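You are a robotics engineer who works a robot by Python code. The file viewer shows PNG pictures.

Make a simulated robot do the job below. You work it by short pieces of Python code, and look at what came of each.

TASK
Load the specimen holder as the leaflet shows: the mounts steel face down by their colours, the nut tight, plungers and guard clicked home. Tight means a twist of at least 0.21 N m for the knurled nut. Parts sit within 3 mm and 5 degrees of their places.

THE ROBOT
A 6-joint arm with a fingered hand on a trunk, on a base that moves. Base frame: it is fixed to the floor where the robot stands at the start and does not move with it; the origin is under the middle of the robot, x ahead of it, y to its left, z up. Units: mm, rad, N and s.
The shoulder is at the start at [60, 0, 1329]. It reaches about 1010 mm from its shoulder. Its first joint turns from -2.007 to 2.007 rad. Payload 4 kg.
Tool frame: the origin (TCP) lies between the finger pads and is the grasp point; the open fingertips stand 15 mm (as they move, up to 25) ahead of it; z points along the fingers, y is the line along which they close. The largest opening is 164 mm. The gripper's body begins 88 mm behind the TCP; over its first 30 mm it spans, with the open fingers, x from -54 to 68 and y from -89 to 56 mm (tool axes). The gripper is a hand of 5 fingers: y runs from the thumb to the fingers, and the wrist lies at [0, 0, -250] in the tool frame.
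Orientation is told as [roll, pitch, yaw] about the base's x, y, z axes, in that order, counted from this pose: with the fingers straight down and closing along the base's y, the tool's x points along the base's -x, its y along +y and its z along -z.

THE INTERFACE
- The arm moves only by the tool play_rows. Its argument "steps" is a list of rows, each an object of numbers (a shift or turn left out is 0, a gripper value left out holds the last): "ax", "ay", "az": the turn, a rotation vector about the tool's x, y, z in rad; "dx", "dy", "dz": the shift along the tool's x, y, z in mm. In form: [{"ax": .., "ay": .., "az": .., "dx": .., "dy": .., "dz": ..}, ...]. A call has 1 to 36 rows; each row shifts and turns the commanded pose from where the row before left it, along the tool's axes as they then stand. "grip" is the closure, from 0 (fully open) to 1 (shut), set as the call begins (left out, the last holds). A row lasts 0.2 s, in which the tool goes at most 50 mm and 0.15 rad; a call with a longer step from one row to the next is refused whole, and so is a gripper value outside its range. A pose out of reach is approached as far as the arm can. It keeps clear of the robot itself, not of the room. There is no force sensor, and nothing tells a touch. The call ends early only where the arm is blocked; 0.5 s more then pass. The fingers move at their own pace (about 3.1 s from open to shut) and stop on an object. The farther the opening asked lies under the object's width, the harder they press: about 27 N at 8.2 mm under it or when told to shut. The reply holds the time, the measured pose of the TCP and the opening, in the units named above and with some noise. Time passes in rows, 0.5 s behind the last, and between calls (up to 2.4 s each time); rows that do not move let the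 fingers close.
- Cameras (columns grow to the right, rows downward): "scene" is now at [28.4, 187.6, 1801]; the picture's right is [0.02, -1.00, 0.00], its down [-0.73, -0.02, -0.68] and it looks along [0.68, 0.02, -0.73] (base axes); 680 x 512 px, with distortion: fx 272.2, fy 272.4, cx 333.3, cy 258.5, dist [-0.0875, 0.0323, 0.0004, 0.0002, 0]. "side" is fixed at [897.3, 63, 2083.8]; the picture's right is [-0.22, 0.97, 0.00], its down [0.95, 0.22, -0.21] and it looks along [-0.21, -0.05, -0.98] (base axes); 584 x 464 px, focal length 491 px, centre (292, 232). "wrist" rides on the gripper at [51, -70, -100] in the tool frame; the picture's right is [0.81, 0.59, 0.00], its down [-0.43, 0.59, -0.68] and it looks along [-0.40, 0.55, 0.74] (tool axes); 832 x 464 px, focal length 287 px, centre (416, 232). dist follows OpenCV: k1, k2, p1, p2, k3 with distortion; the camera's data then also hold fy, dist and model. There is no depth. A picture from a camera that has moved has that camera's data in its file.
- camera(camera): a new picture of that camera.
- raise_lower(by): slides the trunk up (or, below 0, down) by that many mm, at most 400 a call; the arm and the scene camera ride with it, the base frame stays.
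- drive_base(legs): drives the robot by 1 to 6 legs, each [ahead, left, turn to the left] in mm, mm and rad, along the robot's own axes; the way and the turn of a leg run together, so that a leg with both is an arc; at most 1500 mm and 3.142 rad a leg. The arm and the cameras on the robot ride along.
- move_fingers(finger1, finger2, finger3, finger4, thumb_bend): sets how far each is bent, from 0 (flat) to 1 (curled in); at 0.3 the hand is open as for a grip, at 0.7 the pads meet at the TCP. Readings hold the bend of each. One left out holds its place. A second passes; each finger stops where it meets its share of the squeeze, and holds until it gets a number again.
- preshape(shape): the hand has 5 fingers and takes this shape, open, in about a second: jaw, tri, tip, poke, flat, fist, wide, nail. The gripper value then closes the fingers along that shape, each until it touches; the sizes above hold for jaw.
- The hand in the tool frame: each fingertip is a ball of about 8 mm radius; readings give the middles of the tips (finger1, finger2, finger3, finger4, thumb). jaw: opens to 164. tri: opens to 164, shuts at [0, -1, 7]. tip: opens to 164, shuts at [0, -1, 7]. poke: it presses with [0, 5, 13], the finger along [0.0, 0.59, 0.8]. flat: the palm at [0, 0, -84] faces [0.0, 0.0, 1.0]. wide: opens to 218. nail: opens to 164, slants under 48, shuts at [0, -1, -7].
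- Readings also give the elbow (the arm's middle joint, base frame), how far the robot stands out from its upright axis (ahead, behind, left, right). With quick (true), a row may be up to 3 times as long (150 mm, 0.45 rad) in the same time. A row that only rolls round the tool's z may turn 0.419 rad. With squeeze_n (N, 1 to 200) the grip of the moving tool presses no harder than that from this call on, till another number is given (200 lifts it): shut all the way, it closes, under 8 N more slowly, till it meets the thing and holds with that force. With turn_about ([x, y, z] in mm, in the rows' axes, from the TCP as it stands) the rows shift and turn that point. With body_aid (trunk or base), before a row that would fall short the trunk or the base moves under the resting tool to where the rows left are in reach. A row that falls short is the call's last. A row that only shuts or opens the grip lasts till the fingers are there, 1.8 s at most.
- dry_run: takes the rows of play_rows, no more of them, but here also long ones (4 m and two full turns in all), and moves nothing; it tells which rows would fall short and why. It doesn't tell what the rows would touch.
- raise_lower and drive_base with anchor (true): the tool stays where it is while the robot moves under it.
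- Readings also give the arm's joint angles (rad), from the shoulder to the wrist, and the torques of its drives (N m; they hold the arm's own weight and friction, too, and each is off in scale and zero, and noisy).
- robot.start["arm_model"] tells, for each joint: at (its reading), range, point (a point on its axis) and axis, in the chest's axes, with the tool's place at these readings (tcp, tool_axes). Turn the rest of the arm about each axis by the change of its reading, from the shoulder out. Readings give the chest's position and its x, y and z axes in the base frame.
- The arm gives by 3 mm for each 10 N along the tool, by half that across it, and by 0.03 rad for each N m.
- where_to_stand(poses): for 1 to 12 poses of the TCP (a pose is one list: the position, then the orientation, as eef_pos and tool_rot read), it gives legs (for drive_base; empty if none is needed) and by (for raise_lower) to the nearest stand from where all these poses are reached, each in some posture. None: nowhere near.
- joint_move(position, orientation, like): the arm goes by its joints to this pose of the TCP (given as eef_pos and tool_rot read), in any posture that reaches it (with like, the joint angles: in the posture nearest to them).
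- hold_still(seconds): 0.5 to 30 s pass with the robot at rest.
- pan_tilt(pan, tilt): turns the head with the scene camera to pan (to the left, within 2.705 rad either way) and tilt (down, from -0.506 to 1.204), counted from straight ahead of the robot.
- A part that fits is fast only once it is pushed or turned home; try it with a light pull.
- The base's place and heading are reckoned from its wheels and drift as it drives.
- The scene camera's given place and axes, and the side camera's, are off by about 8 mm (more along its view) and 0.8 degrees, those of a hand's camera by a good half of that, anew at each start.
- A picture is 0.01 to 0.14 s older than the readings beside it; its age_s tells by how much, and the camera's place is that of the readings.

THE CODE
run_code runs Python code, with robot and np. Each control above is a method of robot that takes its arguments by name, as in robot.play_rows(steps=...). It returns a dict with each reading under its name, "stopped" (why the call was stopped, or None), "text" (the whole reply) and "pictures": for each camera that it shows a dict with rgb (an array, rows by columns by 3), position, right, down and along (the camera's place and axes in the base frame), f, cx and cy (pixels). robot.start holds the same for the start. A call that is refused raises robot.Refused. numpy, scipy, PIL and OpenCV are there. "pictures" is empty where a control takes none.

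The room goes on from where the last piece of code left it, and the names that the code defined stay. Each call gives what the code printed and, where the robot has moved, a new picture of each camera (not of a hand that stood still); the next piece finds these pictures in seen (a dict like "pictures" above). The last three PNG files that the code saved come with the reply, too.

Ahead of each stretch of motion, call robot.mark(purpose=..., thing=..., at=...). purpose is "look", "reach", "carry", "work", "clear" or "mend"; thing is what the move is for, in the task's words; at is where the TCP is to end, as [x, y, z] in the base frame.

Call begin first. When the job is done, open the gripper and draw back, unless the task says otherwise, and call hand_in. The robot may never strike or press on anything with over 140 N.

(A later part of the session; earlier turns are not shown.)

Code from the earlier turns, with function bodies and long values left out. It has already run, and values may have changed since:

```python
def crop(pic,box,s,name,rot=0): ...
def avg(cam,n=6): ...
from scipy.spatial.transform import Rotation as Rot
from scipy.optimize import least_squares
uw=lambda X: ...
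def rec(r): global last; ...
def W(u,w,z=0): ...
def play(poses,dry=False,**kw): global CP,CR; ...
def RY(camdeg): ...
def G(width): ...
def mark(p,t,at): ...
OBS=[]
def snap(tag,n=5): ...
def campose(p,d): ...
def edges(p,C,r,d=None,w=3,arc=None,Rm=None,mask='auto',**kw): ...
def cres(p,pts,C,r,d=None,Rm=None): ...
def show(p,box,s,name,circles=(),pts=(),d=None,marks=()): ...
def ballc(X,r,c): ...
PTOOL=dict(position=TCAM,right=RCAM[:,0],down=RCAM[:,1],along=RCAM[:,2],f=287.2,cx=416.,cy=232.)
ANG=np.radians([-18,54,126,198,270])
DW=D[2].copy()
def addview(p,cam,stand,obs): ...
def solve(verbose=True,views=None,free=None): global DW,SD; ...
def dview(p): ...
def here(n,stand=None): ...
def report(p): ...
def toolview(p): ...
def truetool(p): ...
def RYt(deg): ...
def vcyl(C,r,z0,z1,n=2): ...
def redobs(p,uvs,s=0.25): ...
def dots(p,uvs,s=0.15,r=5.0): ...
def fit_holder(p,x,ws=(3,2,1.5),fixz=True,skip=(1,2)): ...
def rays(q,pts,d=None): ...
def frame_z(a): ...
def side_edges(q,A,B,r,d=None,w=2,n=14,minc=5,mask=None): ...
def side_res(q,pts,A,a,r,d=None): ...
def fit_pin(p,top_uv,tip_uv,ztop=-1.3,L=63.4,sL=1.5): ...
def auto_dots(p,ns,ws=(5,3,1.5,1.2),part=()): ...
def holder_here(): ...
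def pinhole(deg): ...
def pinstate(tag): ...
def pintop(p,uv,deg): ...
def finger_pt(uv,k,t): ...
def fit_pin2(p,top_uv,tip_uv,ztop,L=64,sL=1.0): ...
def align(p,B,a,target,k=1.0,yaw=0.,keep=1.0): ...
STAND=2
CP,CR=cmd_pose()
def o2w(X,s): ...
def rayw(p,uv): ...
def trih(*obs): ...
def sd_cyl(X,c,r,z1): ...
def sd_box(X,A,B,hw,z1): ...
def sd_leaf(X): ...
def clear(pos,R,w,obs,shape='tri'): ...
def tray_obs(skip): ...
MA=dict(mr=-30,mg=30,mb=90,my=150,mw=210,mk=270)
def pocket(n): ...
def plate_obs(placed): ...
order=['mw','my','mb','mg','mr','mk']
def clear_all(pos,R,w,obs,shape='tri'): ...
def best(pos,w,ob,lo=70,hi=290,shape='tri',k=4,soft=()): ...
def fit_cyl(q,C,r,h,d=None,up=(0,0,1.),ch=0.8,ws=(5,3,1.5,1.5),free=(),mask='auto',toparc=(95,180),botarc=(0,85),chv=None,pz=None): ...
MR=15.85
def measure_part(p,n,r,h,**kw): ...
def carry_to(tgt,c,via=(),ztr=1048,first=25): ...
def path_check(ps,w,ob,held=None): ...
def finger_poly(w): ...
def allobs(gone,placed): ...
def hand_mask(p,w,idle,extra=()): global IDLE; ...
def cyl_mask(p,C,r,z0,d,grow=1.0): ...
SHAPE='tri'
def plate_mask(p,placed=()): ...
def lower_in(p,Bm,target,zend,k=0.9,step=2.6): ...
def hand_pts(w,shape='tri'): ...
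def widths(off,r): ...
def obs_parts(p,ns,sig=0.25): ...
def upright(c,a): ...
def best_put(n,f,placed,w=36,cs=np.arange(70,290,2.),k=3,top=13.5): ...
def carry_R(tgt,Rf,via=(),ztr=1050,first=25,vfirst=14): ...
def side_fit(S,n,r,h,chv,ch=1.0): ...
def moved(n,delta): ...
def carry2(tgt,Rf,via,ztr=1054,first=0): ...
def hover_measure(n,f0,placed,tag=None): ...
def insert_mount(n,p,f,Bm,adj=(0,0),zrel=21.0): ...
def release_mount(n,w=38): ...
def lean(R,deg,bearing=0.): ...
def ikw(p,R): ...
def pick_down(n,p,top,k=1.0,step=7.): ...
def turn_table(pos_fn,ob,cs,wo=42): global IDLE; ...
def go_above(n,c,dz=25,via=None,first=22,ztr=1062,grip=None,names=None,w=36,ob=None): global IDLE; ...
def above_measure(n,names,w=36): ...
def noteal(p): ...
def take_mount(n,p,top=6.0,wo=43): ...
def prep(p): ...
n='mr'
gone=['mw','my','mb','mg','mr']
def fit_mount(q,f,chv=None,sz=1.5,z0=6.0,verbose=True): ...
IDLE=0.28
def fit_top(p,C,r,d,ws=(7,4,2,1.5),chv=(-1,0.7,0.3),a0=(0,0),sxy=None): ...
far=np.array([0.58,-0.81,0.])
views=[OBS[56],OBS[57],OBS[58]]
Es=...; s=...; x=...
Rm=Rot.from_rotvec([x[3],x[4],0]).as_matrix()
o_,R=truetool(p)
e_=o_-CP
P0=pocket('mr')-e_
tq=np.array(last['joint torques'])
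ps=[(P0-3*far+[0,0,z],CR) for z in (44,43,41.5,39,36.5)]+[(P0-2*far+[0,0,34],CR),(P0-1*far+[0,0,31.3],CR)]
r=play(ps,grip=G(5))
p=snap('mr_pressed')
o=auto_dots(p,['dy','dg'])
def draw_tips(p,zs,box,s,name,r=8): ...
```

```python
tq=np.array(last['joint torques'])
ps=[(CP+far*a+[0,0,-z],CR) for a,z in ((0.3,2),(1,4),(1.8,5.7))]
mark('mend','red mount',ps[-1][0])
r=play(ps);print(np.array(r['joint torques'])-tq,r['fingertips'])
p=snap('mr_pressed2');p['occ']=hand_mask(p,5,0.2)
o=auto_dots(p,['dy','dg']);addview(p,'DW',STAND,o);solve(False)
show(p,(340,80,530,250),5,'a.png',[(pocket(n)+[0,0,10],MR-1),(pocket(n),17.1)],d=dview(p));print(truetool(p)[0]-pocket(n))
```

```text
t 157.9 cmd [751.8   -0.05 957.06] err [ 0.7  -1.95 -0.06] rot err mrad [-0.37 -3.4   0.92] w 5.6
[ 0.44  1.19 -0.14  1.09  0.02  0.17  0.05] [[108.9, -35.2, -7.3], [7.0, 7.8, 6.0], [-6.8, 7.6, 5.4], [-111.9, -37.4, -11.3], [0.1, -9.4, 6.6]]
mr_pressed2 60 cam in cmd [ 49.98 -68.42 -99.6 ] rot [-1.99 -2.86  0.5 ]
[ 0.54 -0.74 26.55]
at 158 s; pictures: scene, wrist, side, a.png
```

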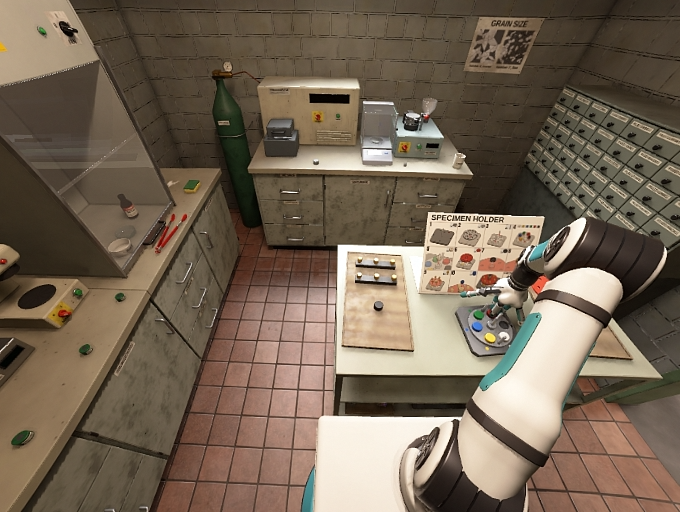

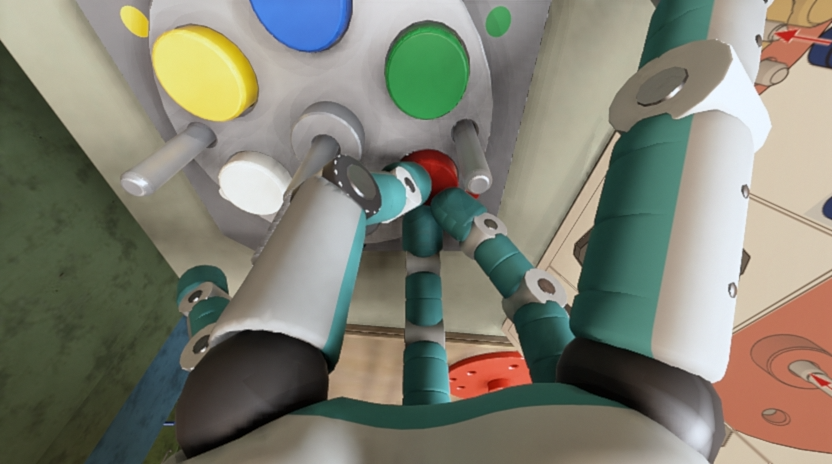

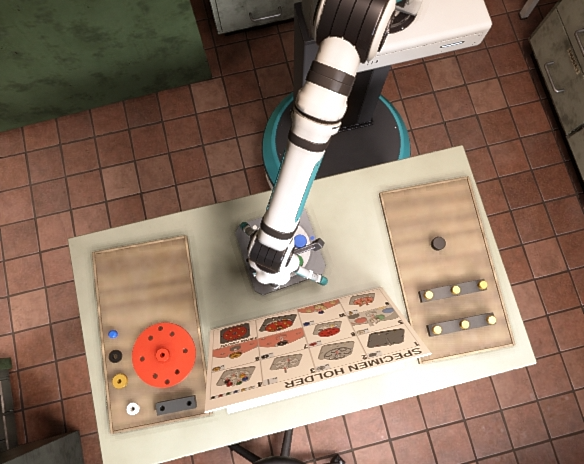

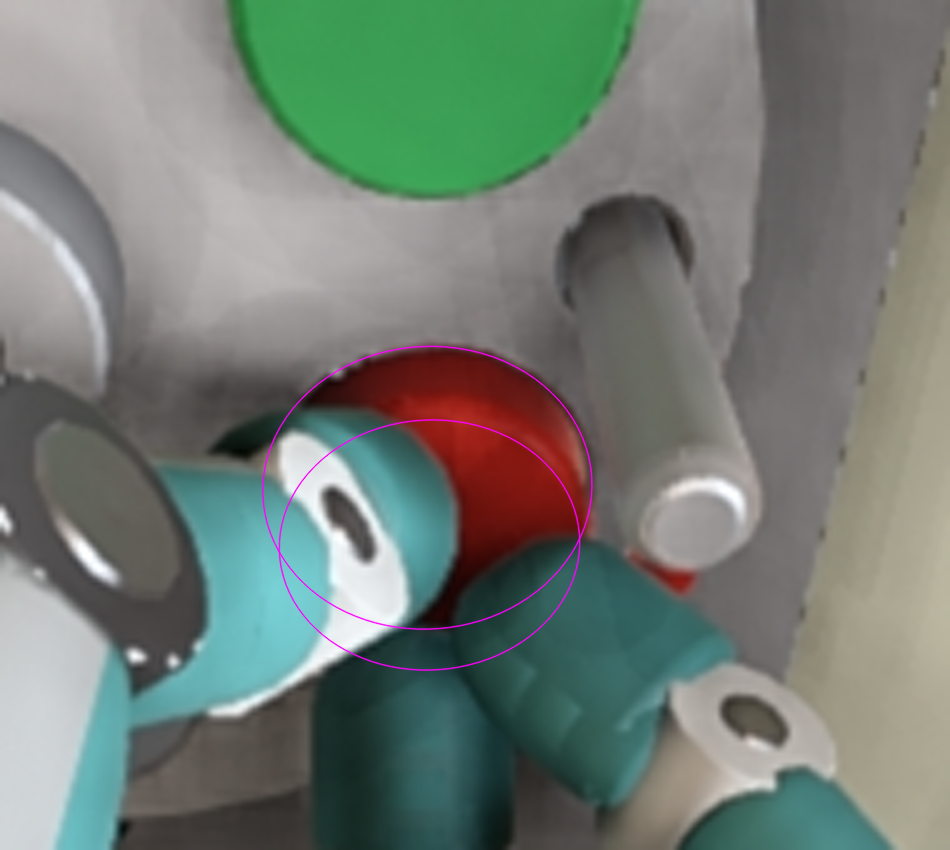

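```python
def draw_hand(p,w,idle,name,box=(150,60,760,440),s=2):
    global IDLE
    IDLE,old=idle,IDLE;q=toolview(p);c,Rc=campose(PTOOL,DW);cs=[]
    for k in range(5):
        pl=finger_poly(None if(SHAPE=='tri' and k in(0,3)) else w);e=np.array([np.cos(ANG[k]),np.sin(ANG[k])])
        for j,r in ((1,10.5),(2,9),(3,8)):
            cs.append(ballc(np.r_[e*pl[j][0],pl[j][1]],r,c))
    IDLE=old;show(q,box,s,name,cs)
draw_hand(OBS[53],28,0.19,'a.png');draw_hand(OBS[60],2,0.03,'b.png')
```

```text
at 158 s; pictures: a.png, b.png
```

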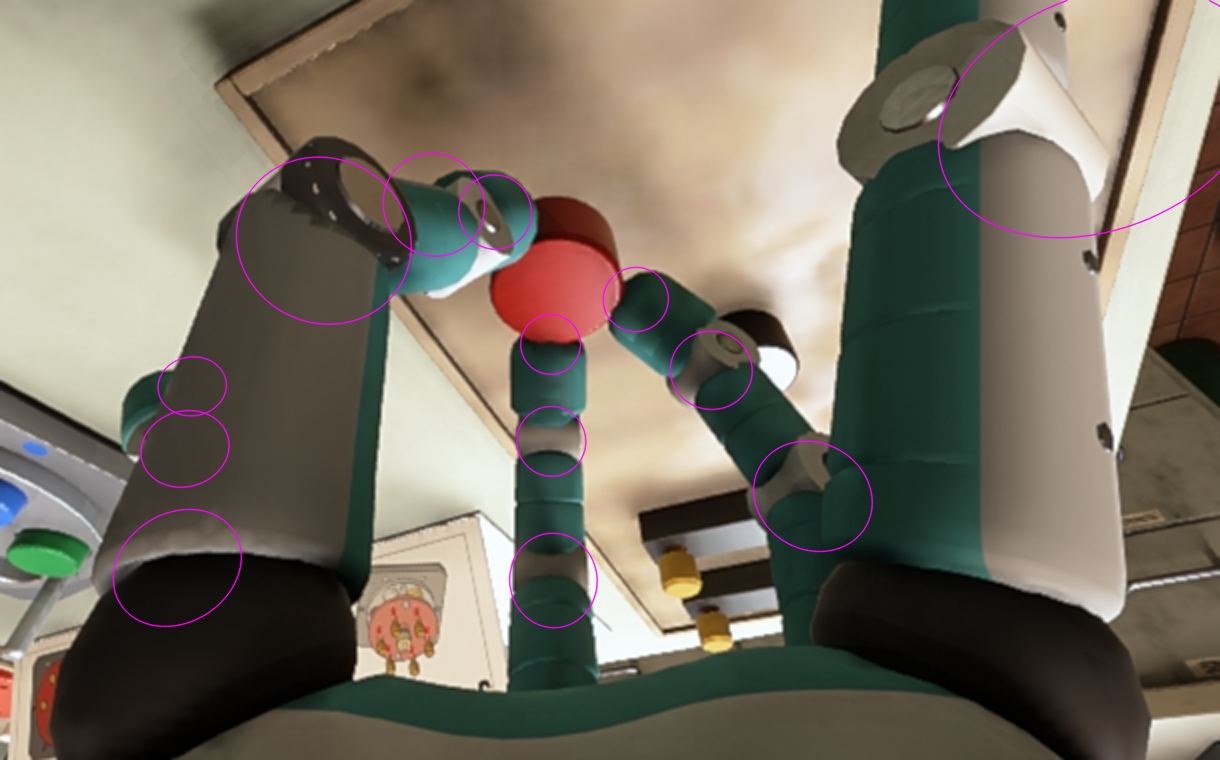

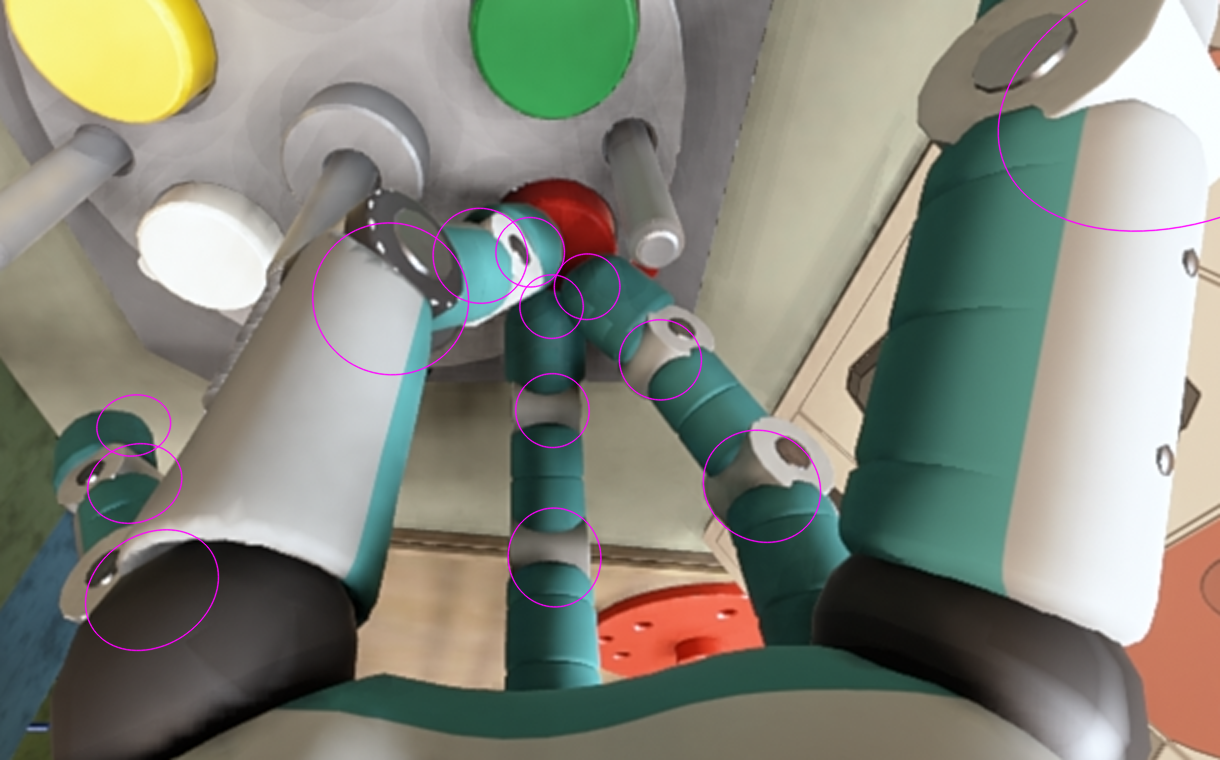

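```python
def finger_poly(w):
    if w is None:
        t=IDLE/0.3;return np.array([[46,-92],[79,-54],[103,-29],[119,-11.]])*(1-t)+t*np.array([[46,-92],[72,-47],[84,-15],[91,6.5]])
    f=lambda a,b,c:np.interp(w,[2,45,164],[a,b,c])
    return np.array([[46,-92],[f(42,60,74),f(-39,-39,-47)],[f(26,46.5,85),f(-9.5,-8.5,-14)],[w/2+8,6.5]])
placed=['mw','my','mb','mg','mr'];n='mk'
T2=turn_table(lambda c:(pocket(n)+[0,0,17.5]-RY(c)@[0,1.8,0],RY(c)),plate_obs(placed),np.arange(60,300,1),35)
for c in (236,238,240,242,244): print(c,T2[c])
T1=turn_table(lambda c:(here(n)+[0,0,4.5],RY(c)),tray_obs(gone+[n]),np.arange(140,200,4))
for c in (156,160,164,168,172,176,180): print(c,T1[c])
```

```text
(np.int64(239), [('mr', 1.6), ('mw', 1.8), ('hub', 8.0)])
   (np.int64(146), [('mr', -1.7), ('my', -1.5), ('mw', 1.9)])
   (np.int64(87), [('mg', -3.0), ('hB', -2.8), ('hub', 1.7)])
   (np.int64(188), [('hA', -3.2), ('stud', -2.6), ('hub', -2.2)])
   (np.int64(290), [('stud', -3.6), ('hB', -2.8), ('hub', -2.5)])
   (np.int64(173), [('my', -3.8), ('hA', -3.2), ('hub', 3.7)])
236 [('mr', 0.7), ('mw', 2.8), ('hub', 6.4)]
238 [('mr', 1.2), ('mw', 2.1), ('hub', 7.5)]
240 [('mw', 1.4), ('mr', 1.9), ('hub', 8.1)]
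242 [('mw', 0.8), ('mr', 2.6), ('hub', 7.1)]
244 [('mw', 0.3), ('mr', 3.3), ('hub', 6.0)]
   (np.int64(140), [('p1', 58.2), ('p2', 59.7), ('rack1', 59.9)])
156 [('p2', 52.5), ('rack1', 54.1), ('p1', 57.4)]
160 [('p2', 50.1), ('rack1', 53.1), ('p1', 58.4)]
164 [('p2', 48.1), ('rack1', 52.3), ('p1', 59.9)]
168 [('p2', 46.5), ('rack1', 51.8), ('leaf', 61.7)]
172 [('p2', 45.4), ('rack1', 51.5), ('leaf', 56.0)]
176 [('p2', 44.8), ('leaf', 51.1), ('rack1', 51.4)]
180 [('p2', 44.6), ('leaf', 47.2), ('rack1', 51.5)]
at 158 s; pictures: none, as the robot has not moved
```

```python
ps=go_above('mk',168,via=[(W(640,-140,1055),RY(128),60)],w=40)
mark('reach','black mount',here('mk')+[0,0,4.5])
r=play(ps,grip=G(40));print(r['bend'])
p=above_measure('mk',['mk','p1','p2','p3'],40)
s_=avg('side',5);crop(s_,(235,205,335,305),9,'b.png')
```

```text
18 rows; least clearances [('hub', (4.5, 1)), ('stud', (6.0, 1)), ('Pmr', (6.6, 1)), ('Pmg', (10.8, 1)), ('hB', (20.2, 1)), ('Pmb', (29.2, 1))]
t 162.5 cmd [607.28 366.77 956.06] err [ 1.12  0.33 -2.56] rot err mrad [ 2.18 -0.49 -1.17] w 41.6
[0.08, 0.6, 0.6, 0.0, 0.6]
mk_above 61 cam in cmd [ 49.12 -68.3  -98.84] rot [-1.64 -2.76  1.65]
skip p2 0.18 [1, 12, 12]
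skip p3 0.14 [0, 2, 11]
mk_above {'mk': (-0.0, -0.0), 'p1': (0.0, -0.0)} (array([-0.36, -0.87,  0.37]), array([ 0.67,  0.06, -0.26]))
true-cmd [ 1.5   0.32 -3.03] part - true [ -1.56   0.38 -21.95]
at 163 s; pictures: scene, wrist, side, a.png, b.png
```

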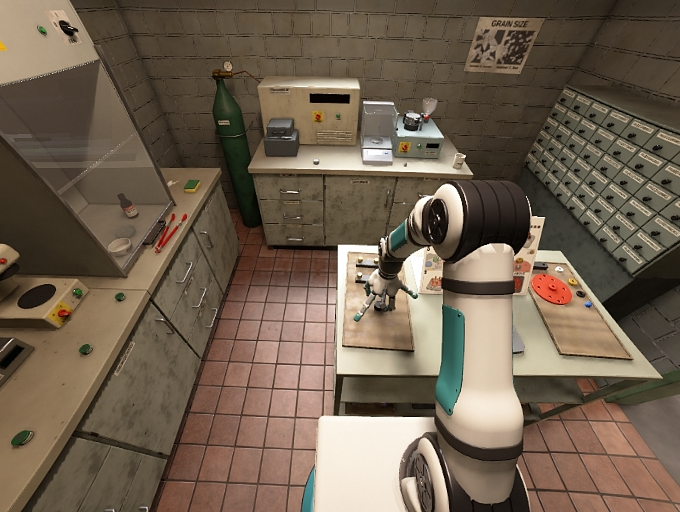

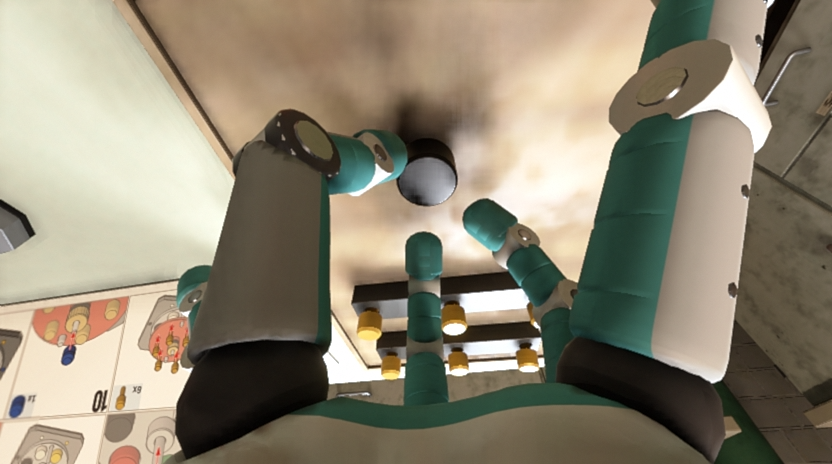

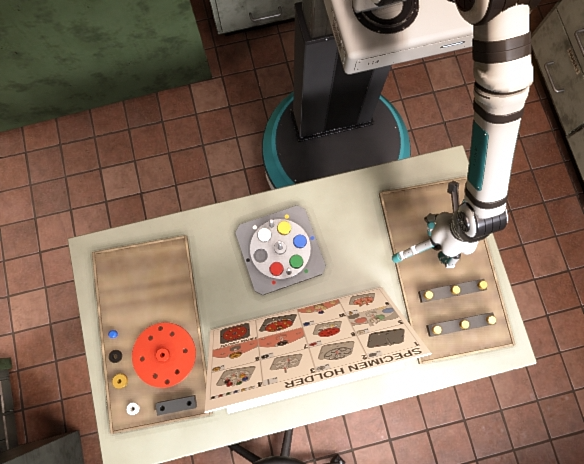

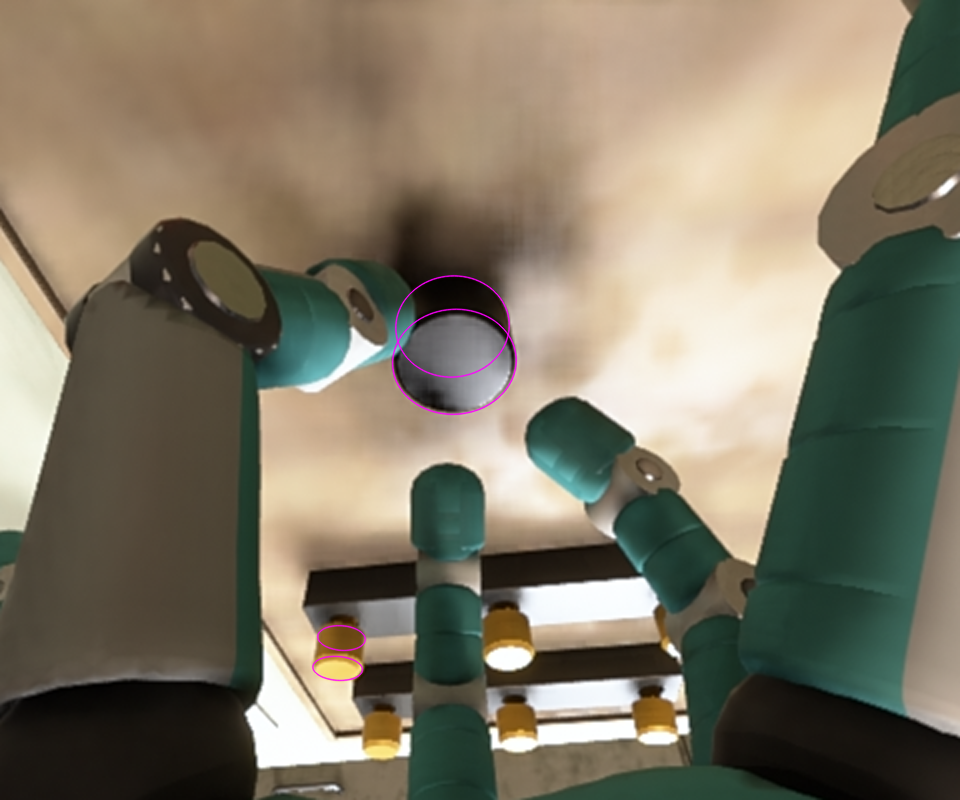

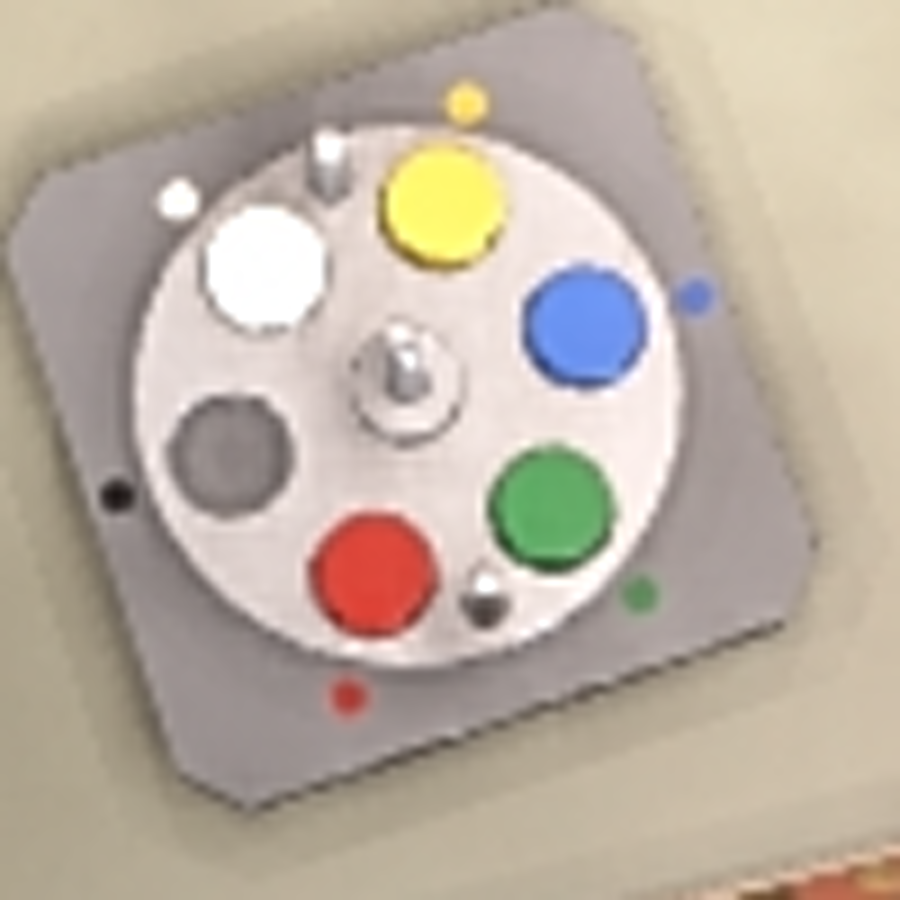

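```python
f,q=take_mount('mk',p,top=4.3);gone=['mw','my','mb','mg','mr','mk']
g=fit_mount(q,f,z0=4.3)
```

```text
t 163.7 cmd [605.72 367.15 938.41] err [ 1.58 -2.15 -1.51] rot err mrad [ 1.41  0.15 -1.17] w 44.2
[-0.73 -0.64  0.49  0.27 -0.11 -0.07  0.08]
t 165.0 cmd [605.72 367.15 938.41] err [ 1.58 -2.15 -1.31] rot err mrad [ 2.18 -0.49 -1.17] w 29.7
[0.16, 0.63, 0.64, 0.13, 0.63] [[101.7, -32.9, -1.8], [13.9, 17.0, 5.9], [-12.7, 17.4, 6.5], [-104.0, -34.0, -3.8], [-0.5, -19.7, 5.8]] [ 0.1   0.02  0.05  0.23 -0.17  0.01 -0.02]
t 166.5 cmd [605.72 367.15 972.41] err [ 0.28 -1.15 -0.51] rot err mrad [ 2.18 -0.49 -1.17] w 29.4
[0.27, 0.63, 0.64, 0.23, 0.63] [[88.6, -29.2, 4.5], [13.9, 17.0, 5.9], [-12.7, 17.4, 6.5], [-94.2, -31.5, 3.9], [-0.5, -19.7, 5.8]]
mk_held 62 cam in cmd [ 49.17 -70.37 -99.69] rot [-2.19 -2.64  1.19]
[-1.12  1.68  6.1 ] [ 0.12 -0.35] 0.10824138138606432 [20, 31, 12]
[-1.53  2.11  6.26] [-1.52  1.4 ] bottom [-1.    1.62 26.25] 21
at 167 s; pictures: scene, wrist, side, a.png
```

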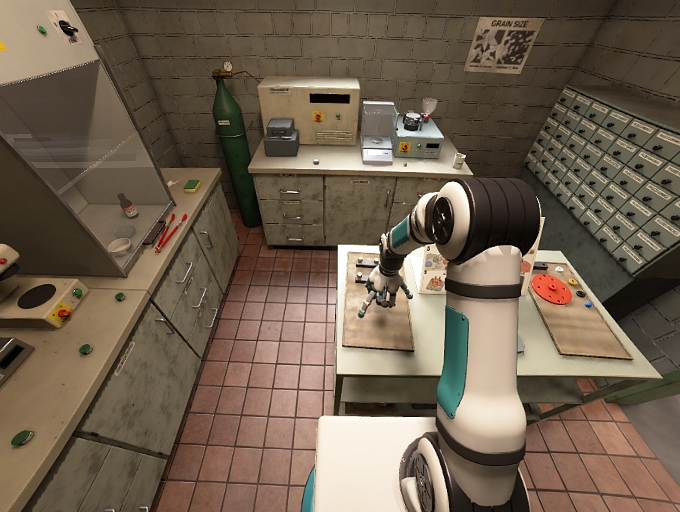

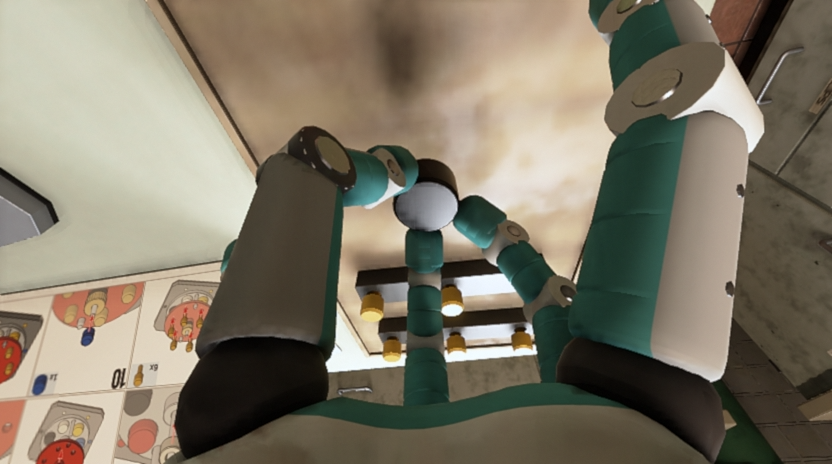

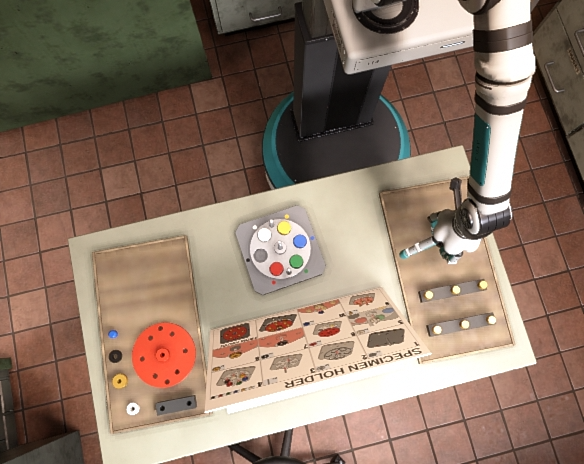

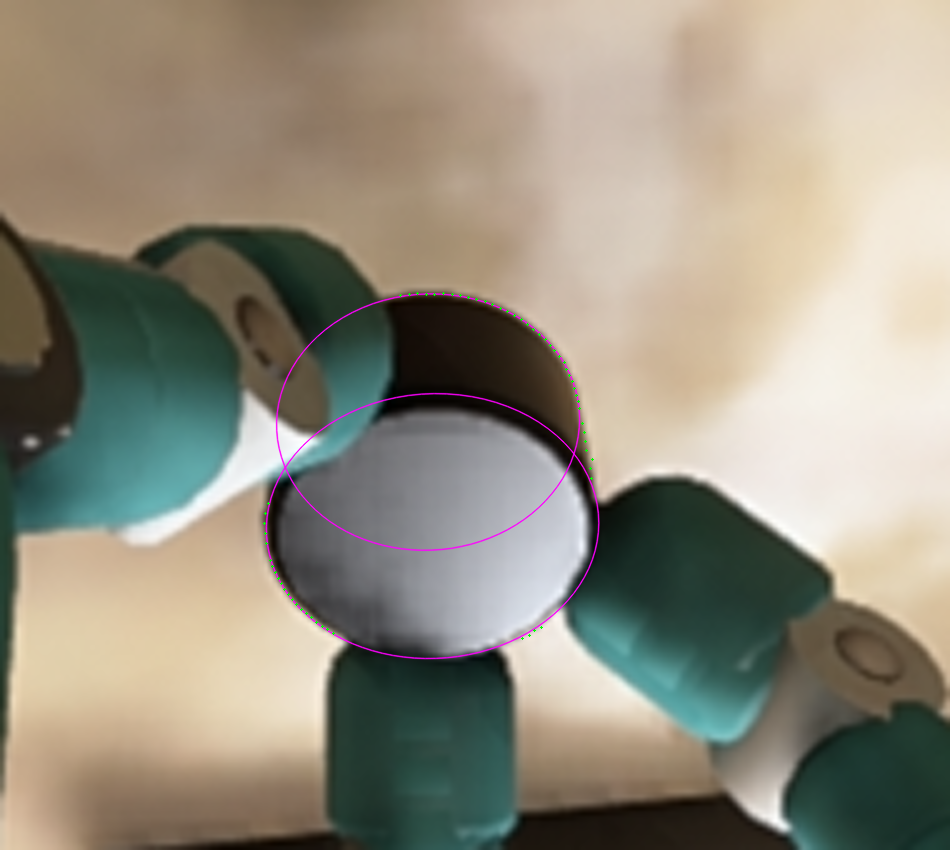

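```python
IDLE=0.28;f['C']=np.array([-0.8,1.3,5.5])
Rf=upright(239,np.array([0,0,-1.]));tgt=pocket(n)+[0,0,27]-Rf@f['C']
ps=carry2(tgt,Rf,via=[(W(635,-120,1058),RY(200),60)],first=0)
path_check(ps,29,allobs(gone,placed),held=(16,26))
r=play(ps);print(r['fingertips'],r['bend'])
pp_,f,Bm=hover_measure(n,f,placed)
```

```text
16 rows; least clearances [('Pmw', (11.8, 16)), ('Pmr', (12.8, 16)), ('hub', (14.5, 16)), ('stud', (16.0, 15)), ('hA', (24.9, 16)), ('hB', (25.1, 16))]
t 170.6 cmd [729.33 -45.22 962.17] err [ 0.97 -0.68 -1.47] rot err mrad [ 0.64  2.76 -0.35] w 29.4
[[88.7, -28.9, 4.8], [12.3, 16.9, 6.2], [-12.5, 17.5, 6.5], [-94.2, -31.5, 3.9], [-0.5, -19.7, 5.8]] [0.27, 0.64, 0.64, 0.23, 0.63]
mk_hover 63 cam in cmd [ 49.38 -71.59 -97.63] rot [-3.31 -0.54  1.52]
in hand [-1.14  1.41  5.68] [-0.13  0.11] 0.18 [13, 13, 13]
mk_hover {'dw': (0.0, 0.0)} (array([ 0.65,  0.28, -0.16]), array([-0.11,  0.35,  0.2 ]))
err [-0.47  0.52 -3.86] true-cmd [ 0.41 -0.75 -3.  ] lean [0.22 0.07]
pocket by holder fit - model [7.94 5.79 0.  ]
at 171 s; pictures: scene, wrist, side, a.png
```

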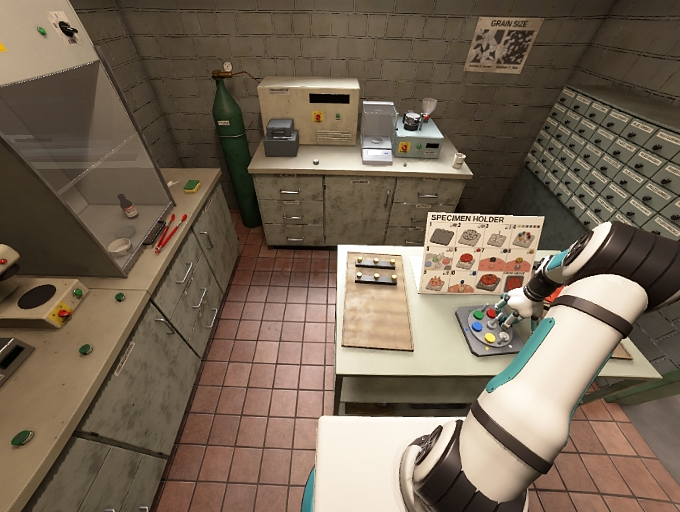

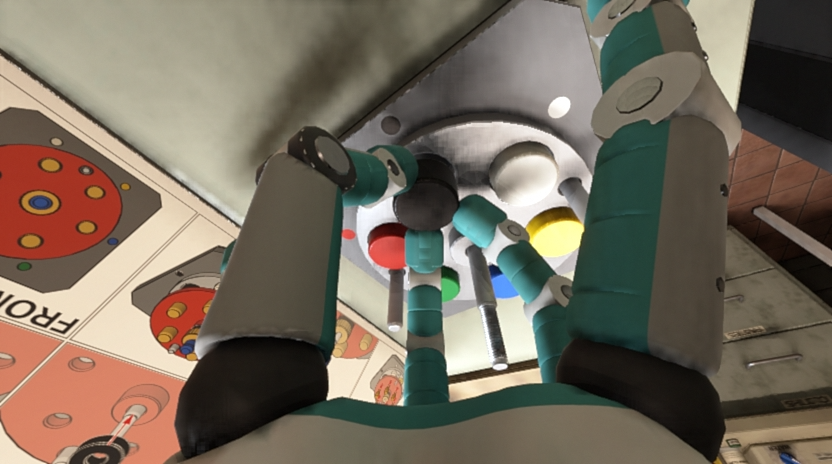

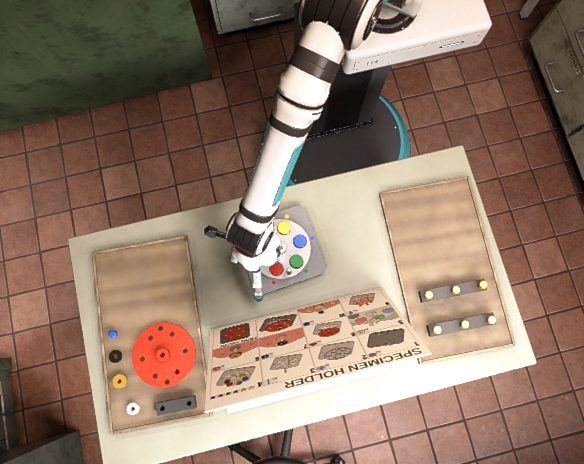

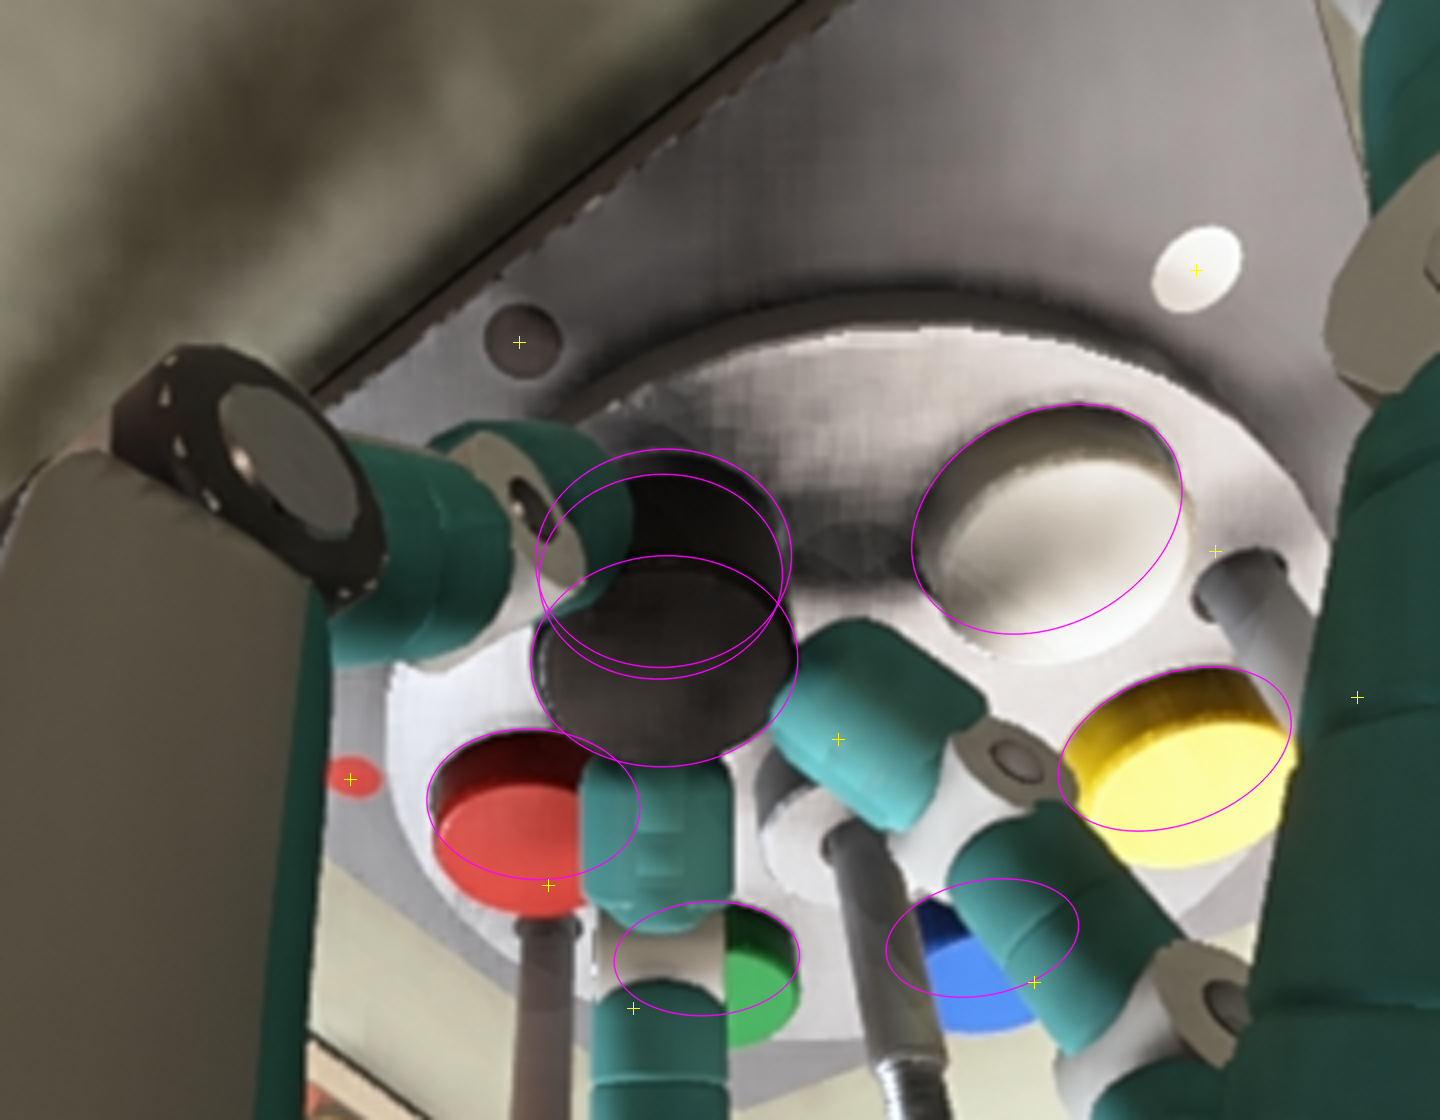

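```python
o=auto_dots(pp_,['dk','dr'],ws=(3,1.5,1.2),part=('dr',));addview(pp_,'DW',STAND,o);solve(False);report(pp_)
o_,R=truetool(pp_);print('err',pocket(n)-(o_+R@Bm))
if insert_mount(n,pp_,f,Bm,adj=(0,0),zrel=18.0): release_mount(n,35)
```

```text
mk_hover {'dw': (0.0, 0.0), 'dk': (-0.0, -0.0), 'dr': (-0.0, 0.0)} (array([ 0.37,  0.56, -0.81]), array([-0.18,  0.13,  0.35]))
err [-0.8   0.77 -4.56]
t 172.1 cmd [728.62 -44.53 949.94] err [ 2.58  0.03 -1.74] rot err mrad [ 2.34  3.81 -0.35] w 29.4
mk_in 64 cam in cmd [ 49.51 -71.27 -99.06] rot [-4.46  2.94  1.35]
torque change [ 1.39 -0.41  0.15 -0.84 -0.05 -0.1  -0.06] z err change -0.2646271360575838 in hand shift px [-0.08 -0.09] [[88.7, -28.9, 4.8], [13.4, 17.5, 6.5], [-12.6, 17.3, 5.7], [-94.2, -31.5, 3.9], [-0.5, -19.7, 5.8]]
t 173.6 cmd [728.62 -44.53 950.94] err [ 1.68 -0.87 -0.64] rot err mrad [ 0.64  2.76 -0.35] w 34.9
mk_released 65 cam in cmd [ 48.68 -72.02 -99.26] rot [-2.18  0.57  0.85]
top over holder [ 0.19 -0.    9.03]
at 174 s; pictures: scene, wrist, side, b.png, a.png
```

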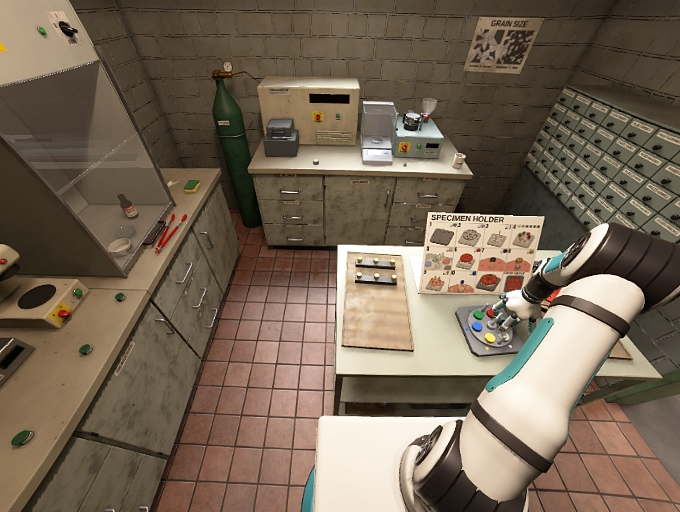

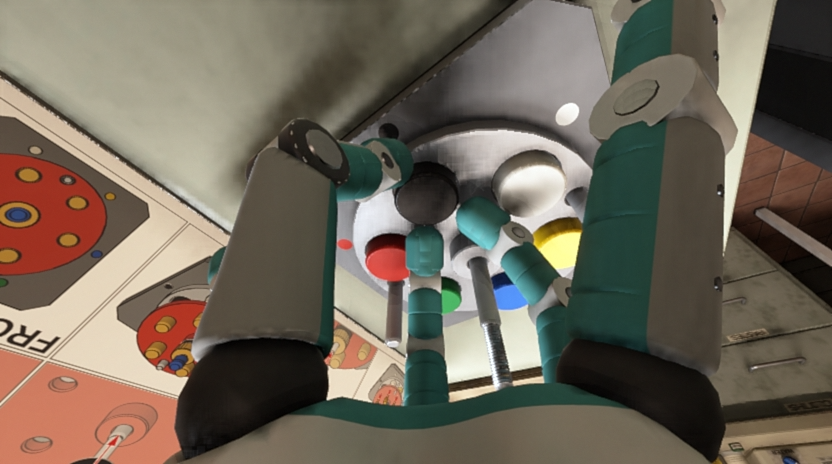

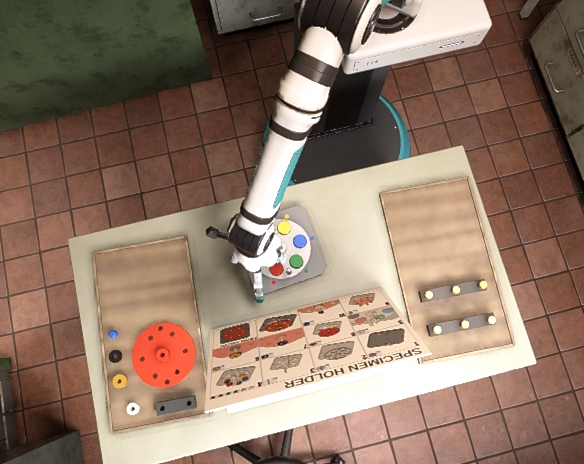

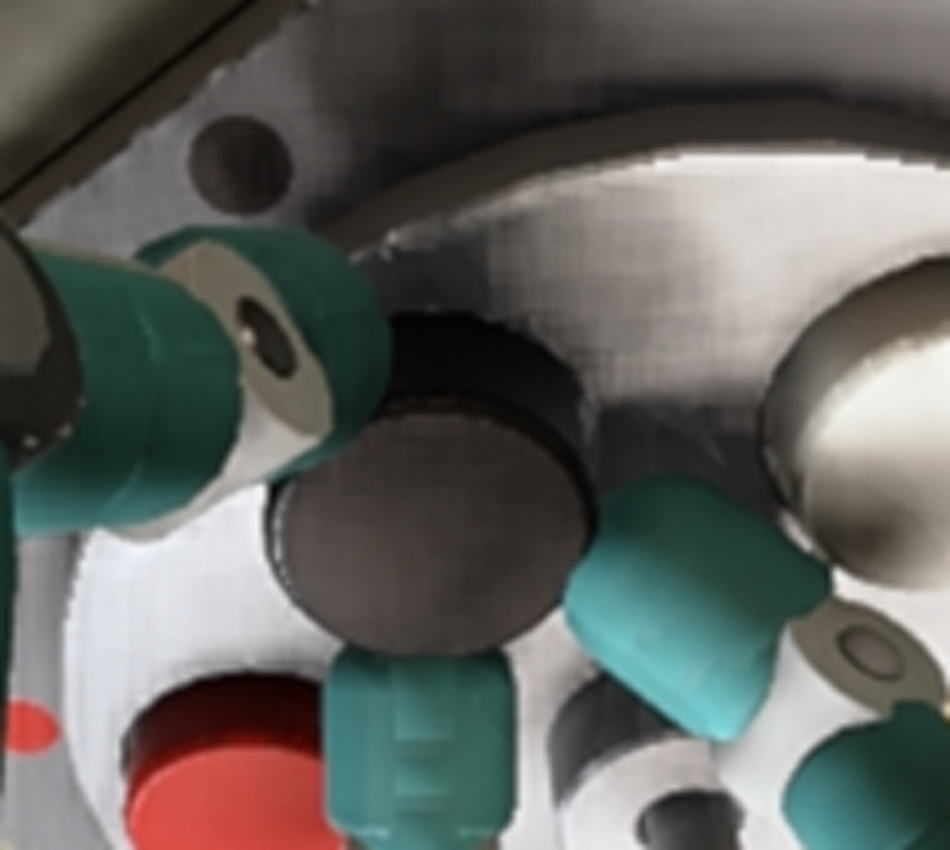

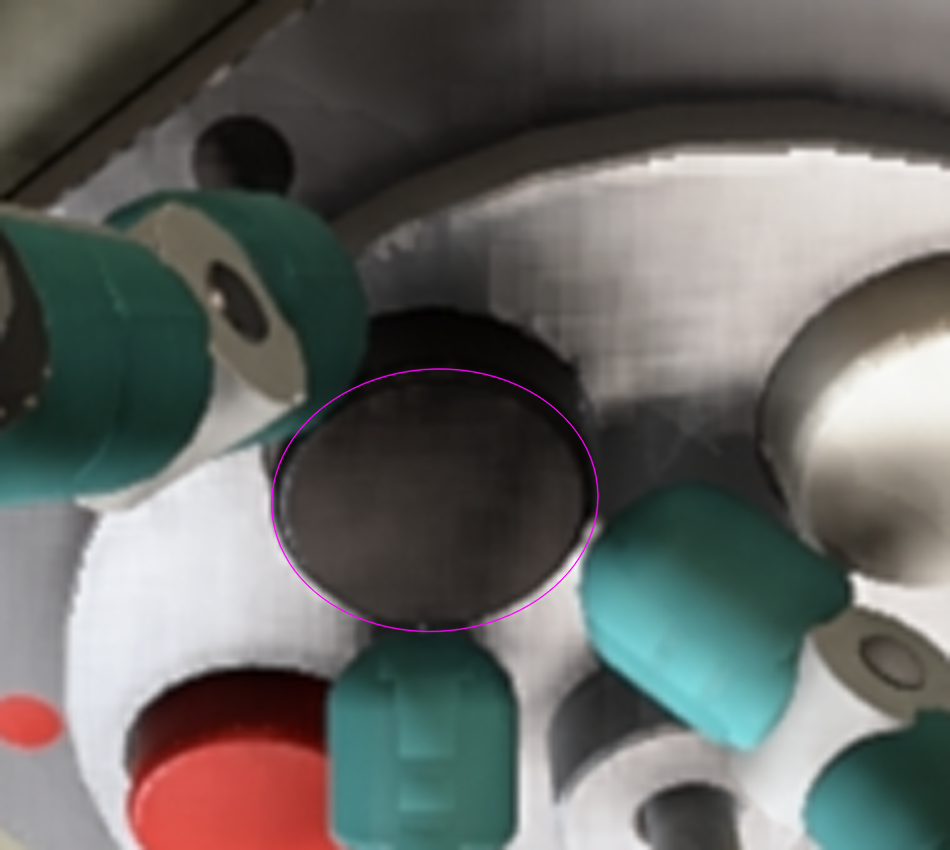

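```python
placed=order[:]
show(OBS[65],(340,120,620,340),5,'a.png',[(pocket(k)+[0,0,10],MR-1) for k in MA],d=dview(OBS[65]))
show(OBS[60],(120,0,520,240),3,'b.png',[(pocket(k)+[0,0,10],MR-1) for k in MA],d=dview(OBS[60]))
for k in ('spc','nut','wash','cap','rhub'): print(k,uw(here(k)))
print(last['robot x, y, heading'],[ (i,o['tag']) for i,o in enumerate(OBS[:30])])
```

```text
spc [ 897.81 -729.23  922.48]
nut [ 831.41 -746.74  923.93]
wash [ 774.54 -748.26  918.93]
cap [ 723.78 -743.73  927.13]
rhub [ 798.71 -639.29  931.18]
[110.5, 84.8, 0.458] [(0, 'holder_above'), (1, 'holder_grasp_pose'), (2, 'holder_gripped'), (3, 'holder_carry'), (4, 'holder_over_stud'), (5, 'holder_on_stud'), (6, 'holder_low'), (7, 'holder_released'), (8, 'pin1_above'), (9, 'pin1_at'), (10, 'pin1_gripped'), (11, 'pin1_hover'), (12, 'pin1_hover2'), (13, 'pin1_in'), (14, 'pin1_down'), (15, 'pin1_pressed'), (16, 'pin2_at'), (17, 'pin2_gripped'), (18, 'pin2_hover'), (19, 'pin2_hover2'), (20, 'pin2_in'), (21, 'pin2_down'), (22, 'pins_done'), (23, 'left_arrive'), (24, 'mw_above'), (25, 'mw_at'), (26, 'mw_gripped'), (27, 'mw_hover'), (28, 'mw_in'), (29, 'mw_released')]
at 174 s; pictures: a.png, b.png
```

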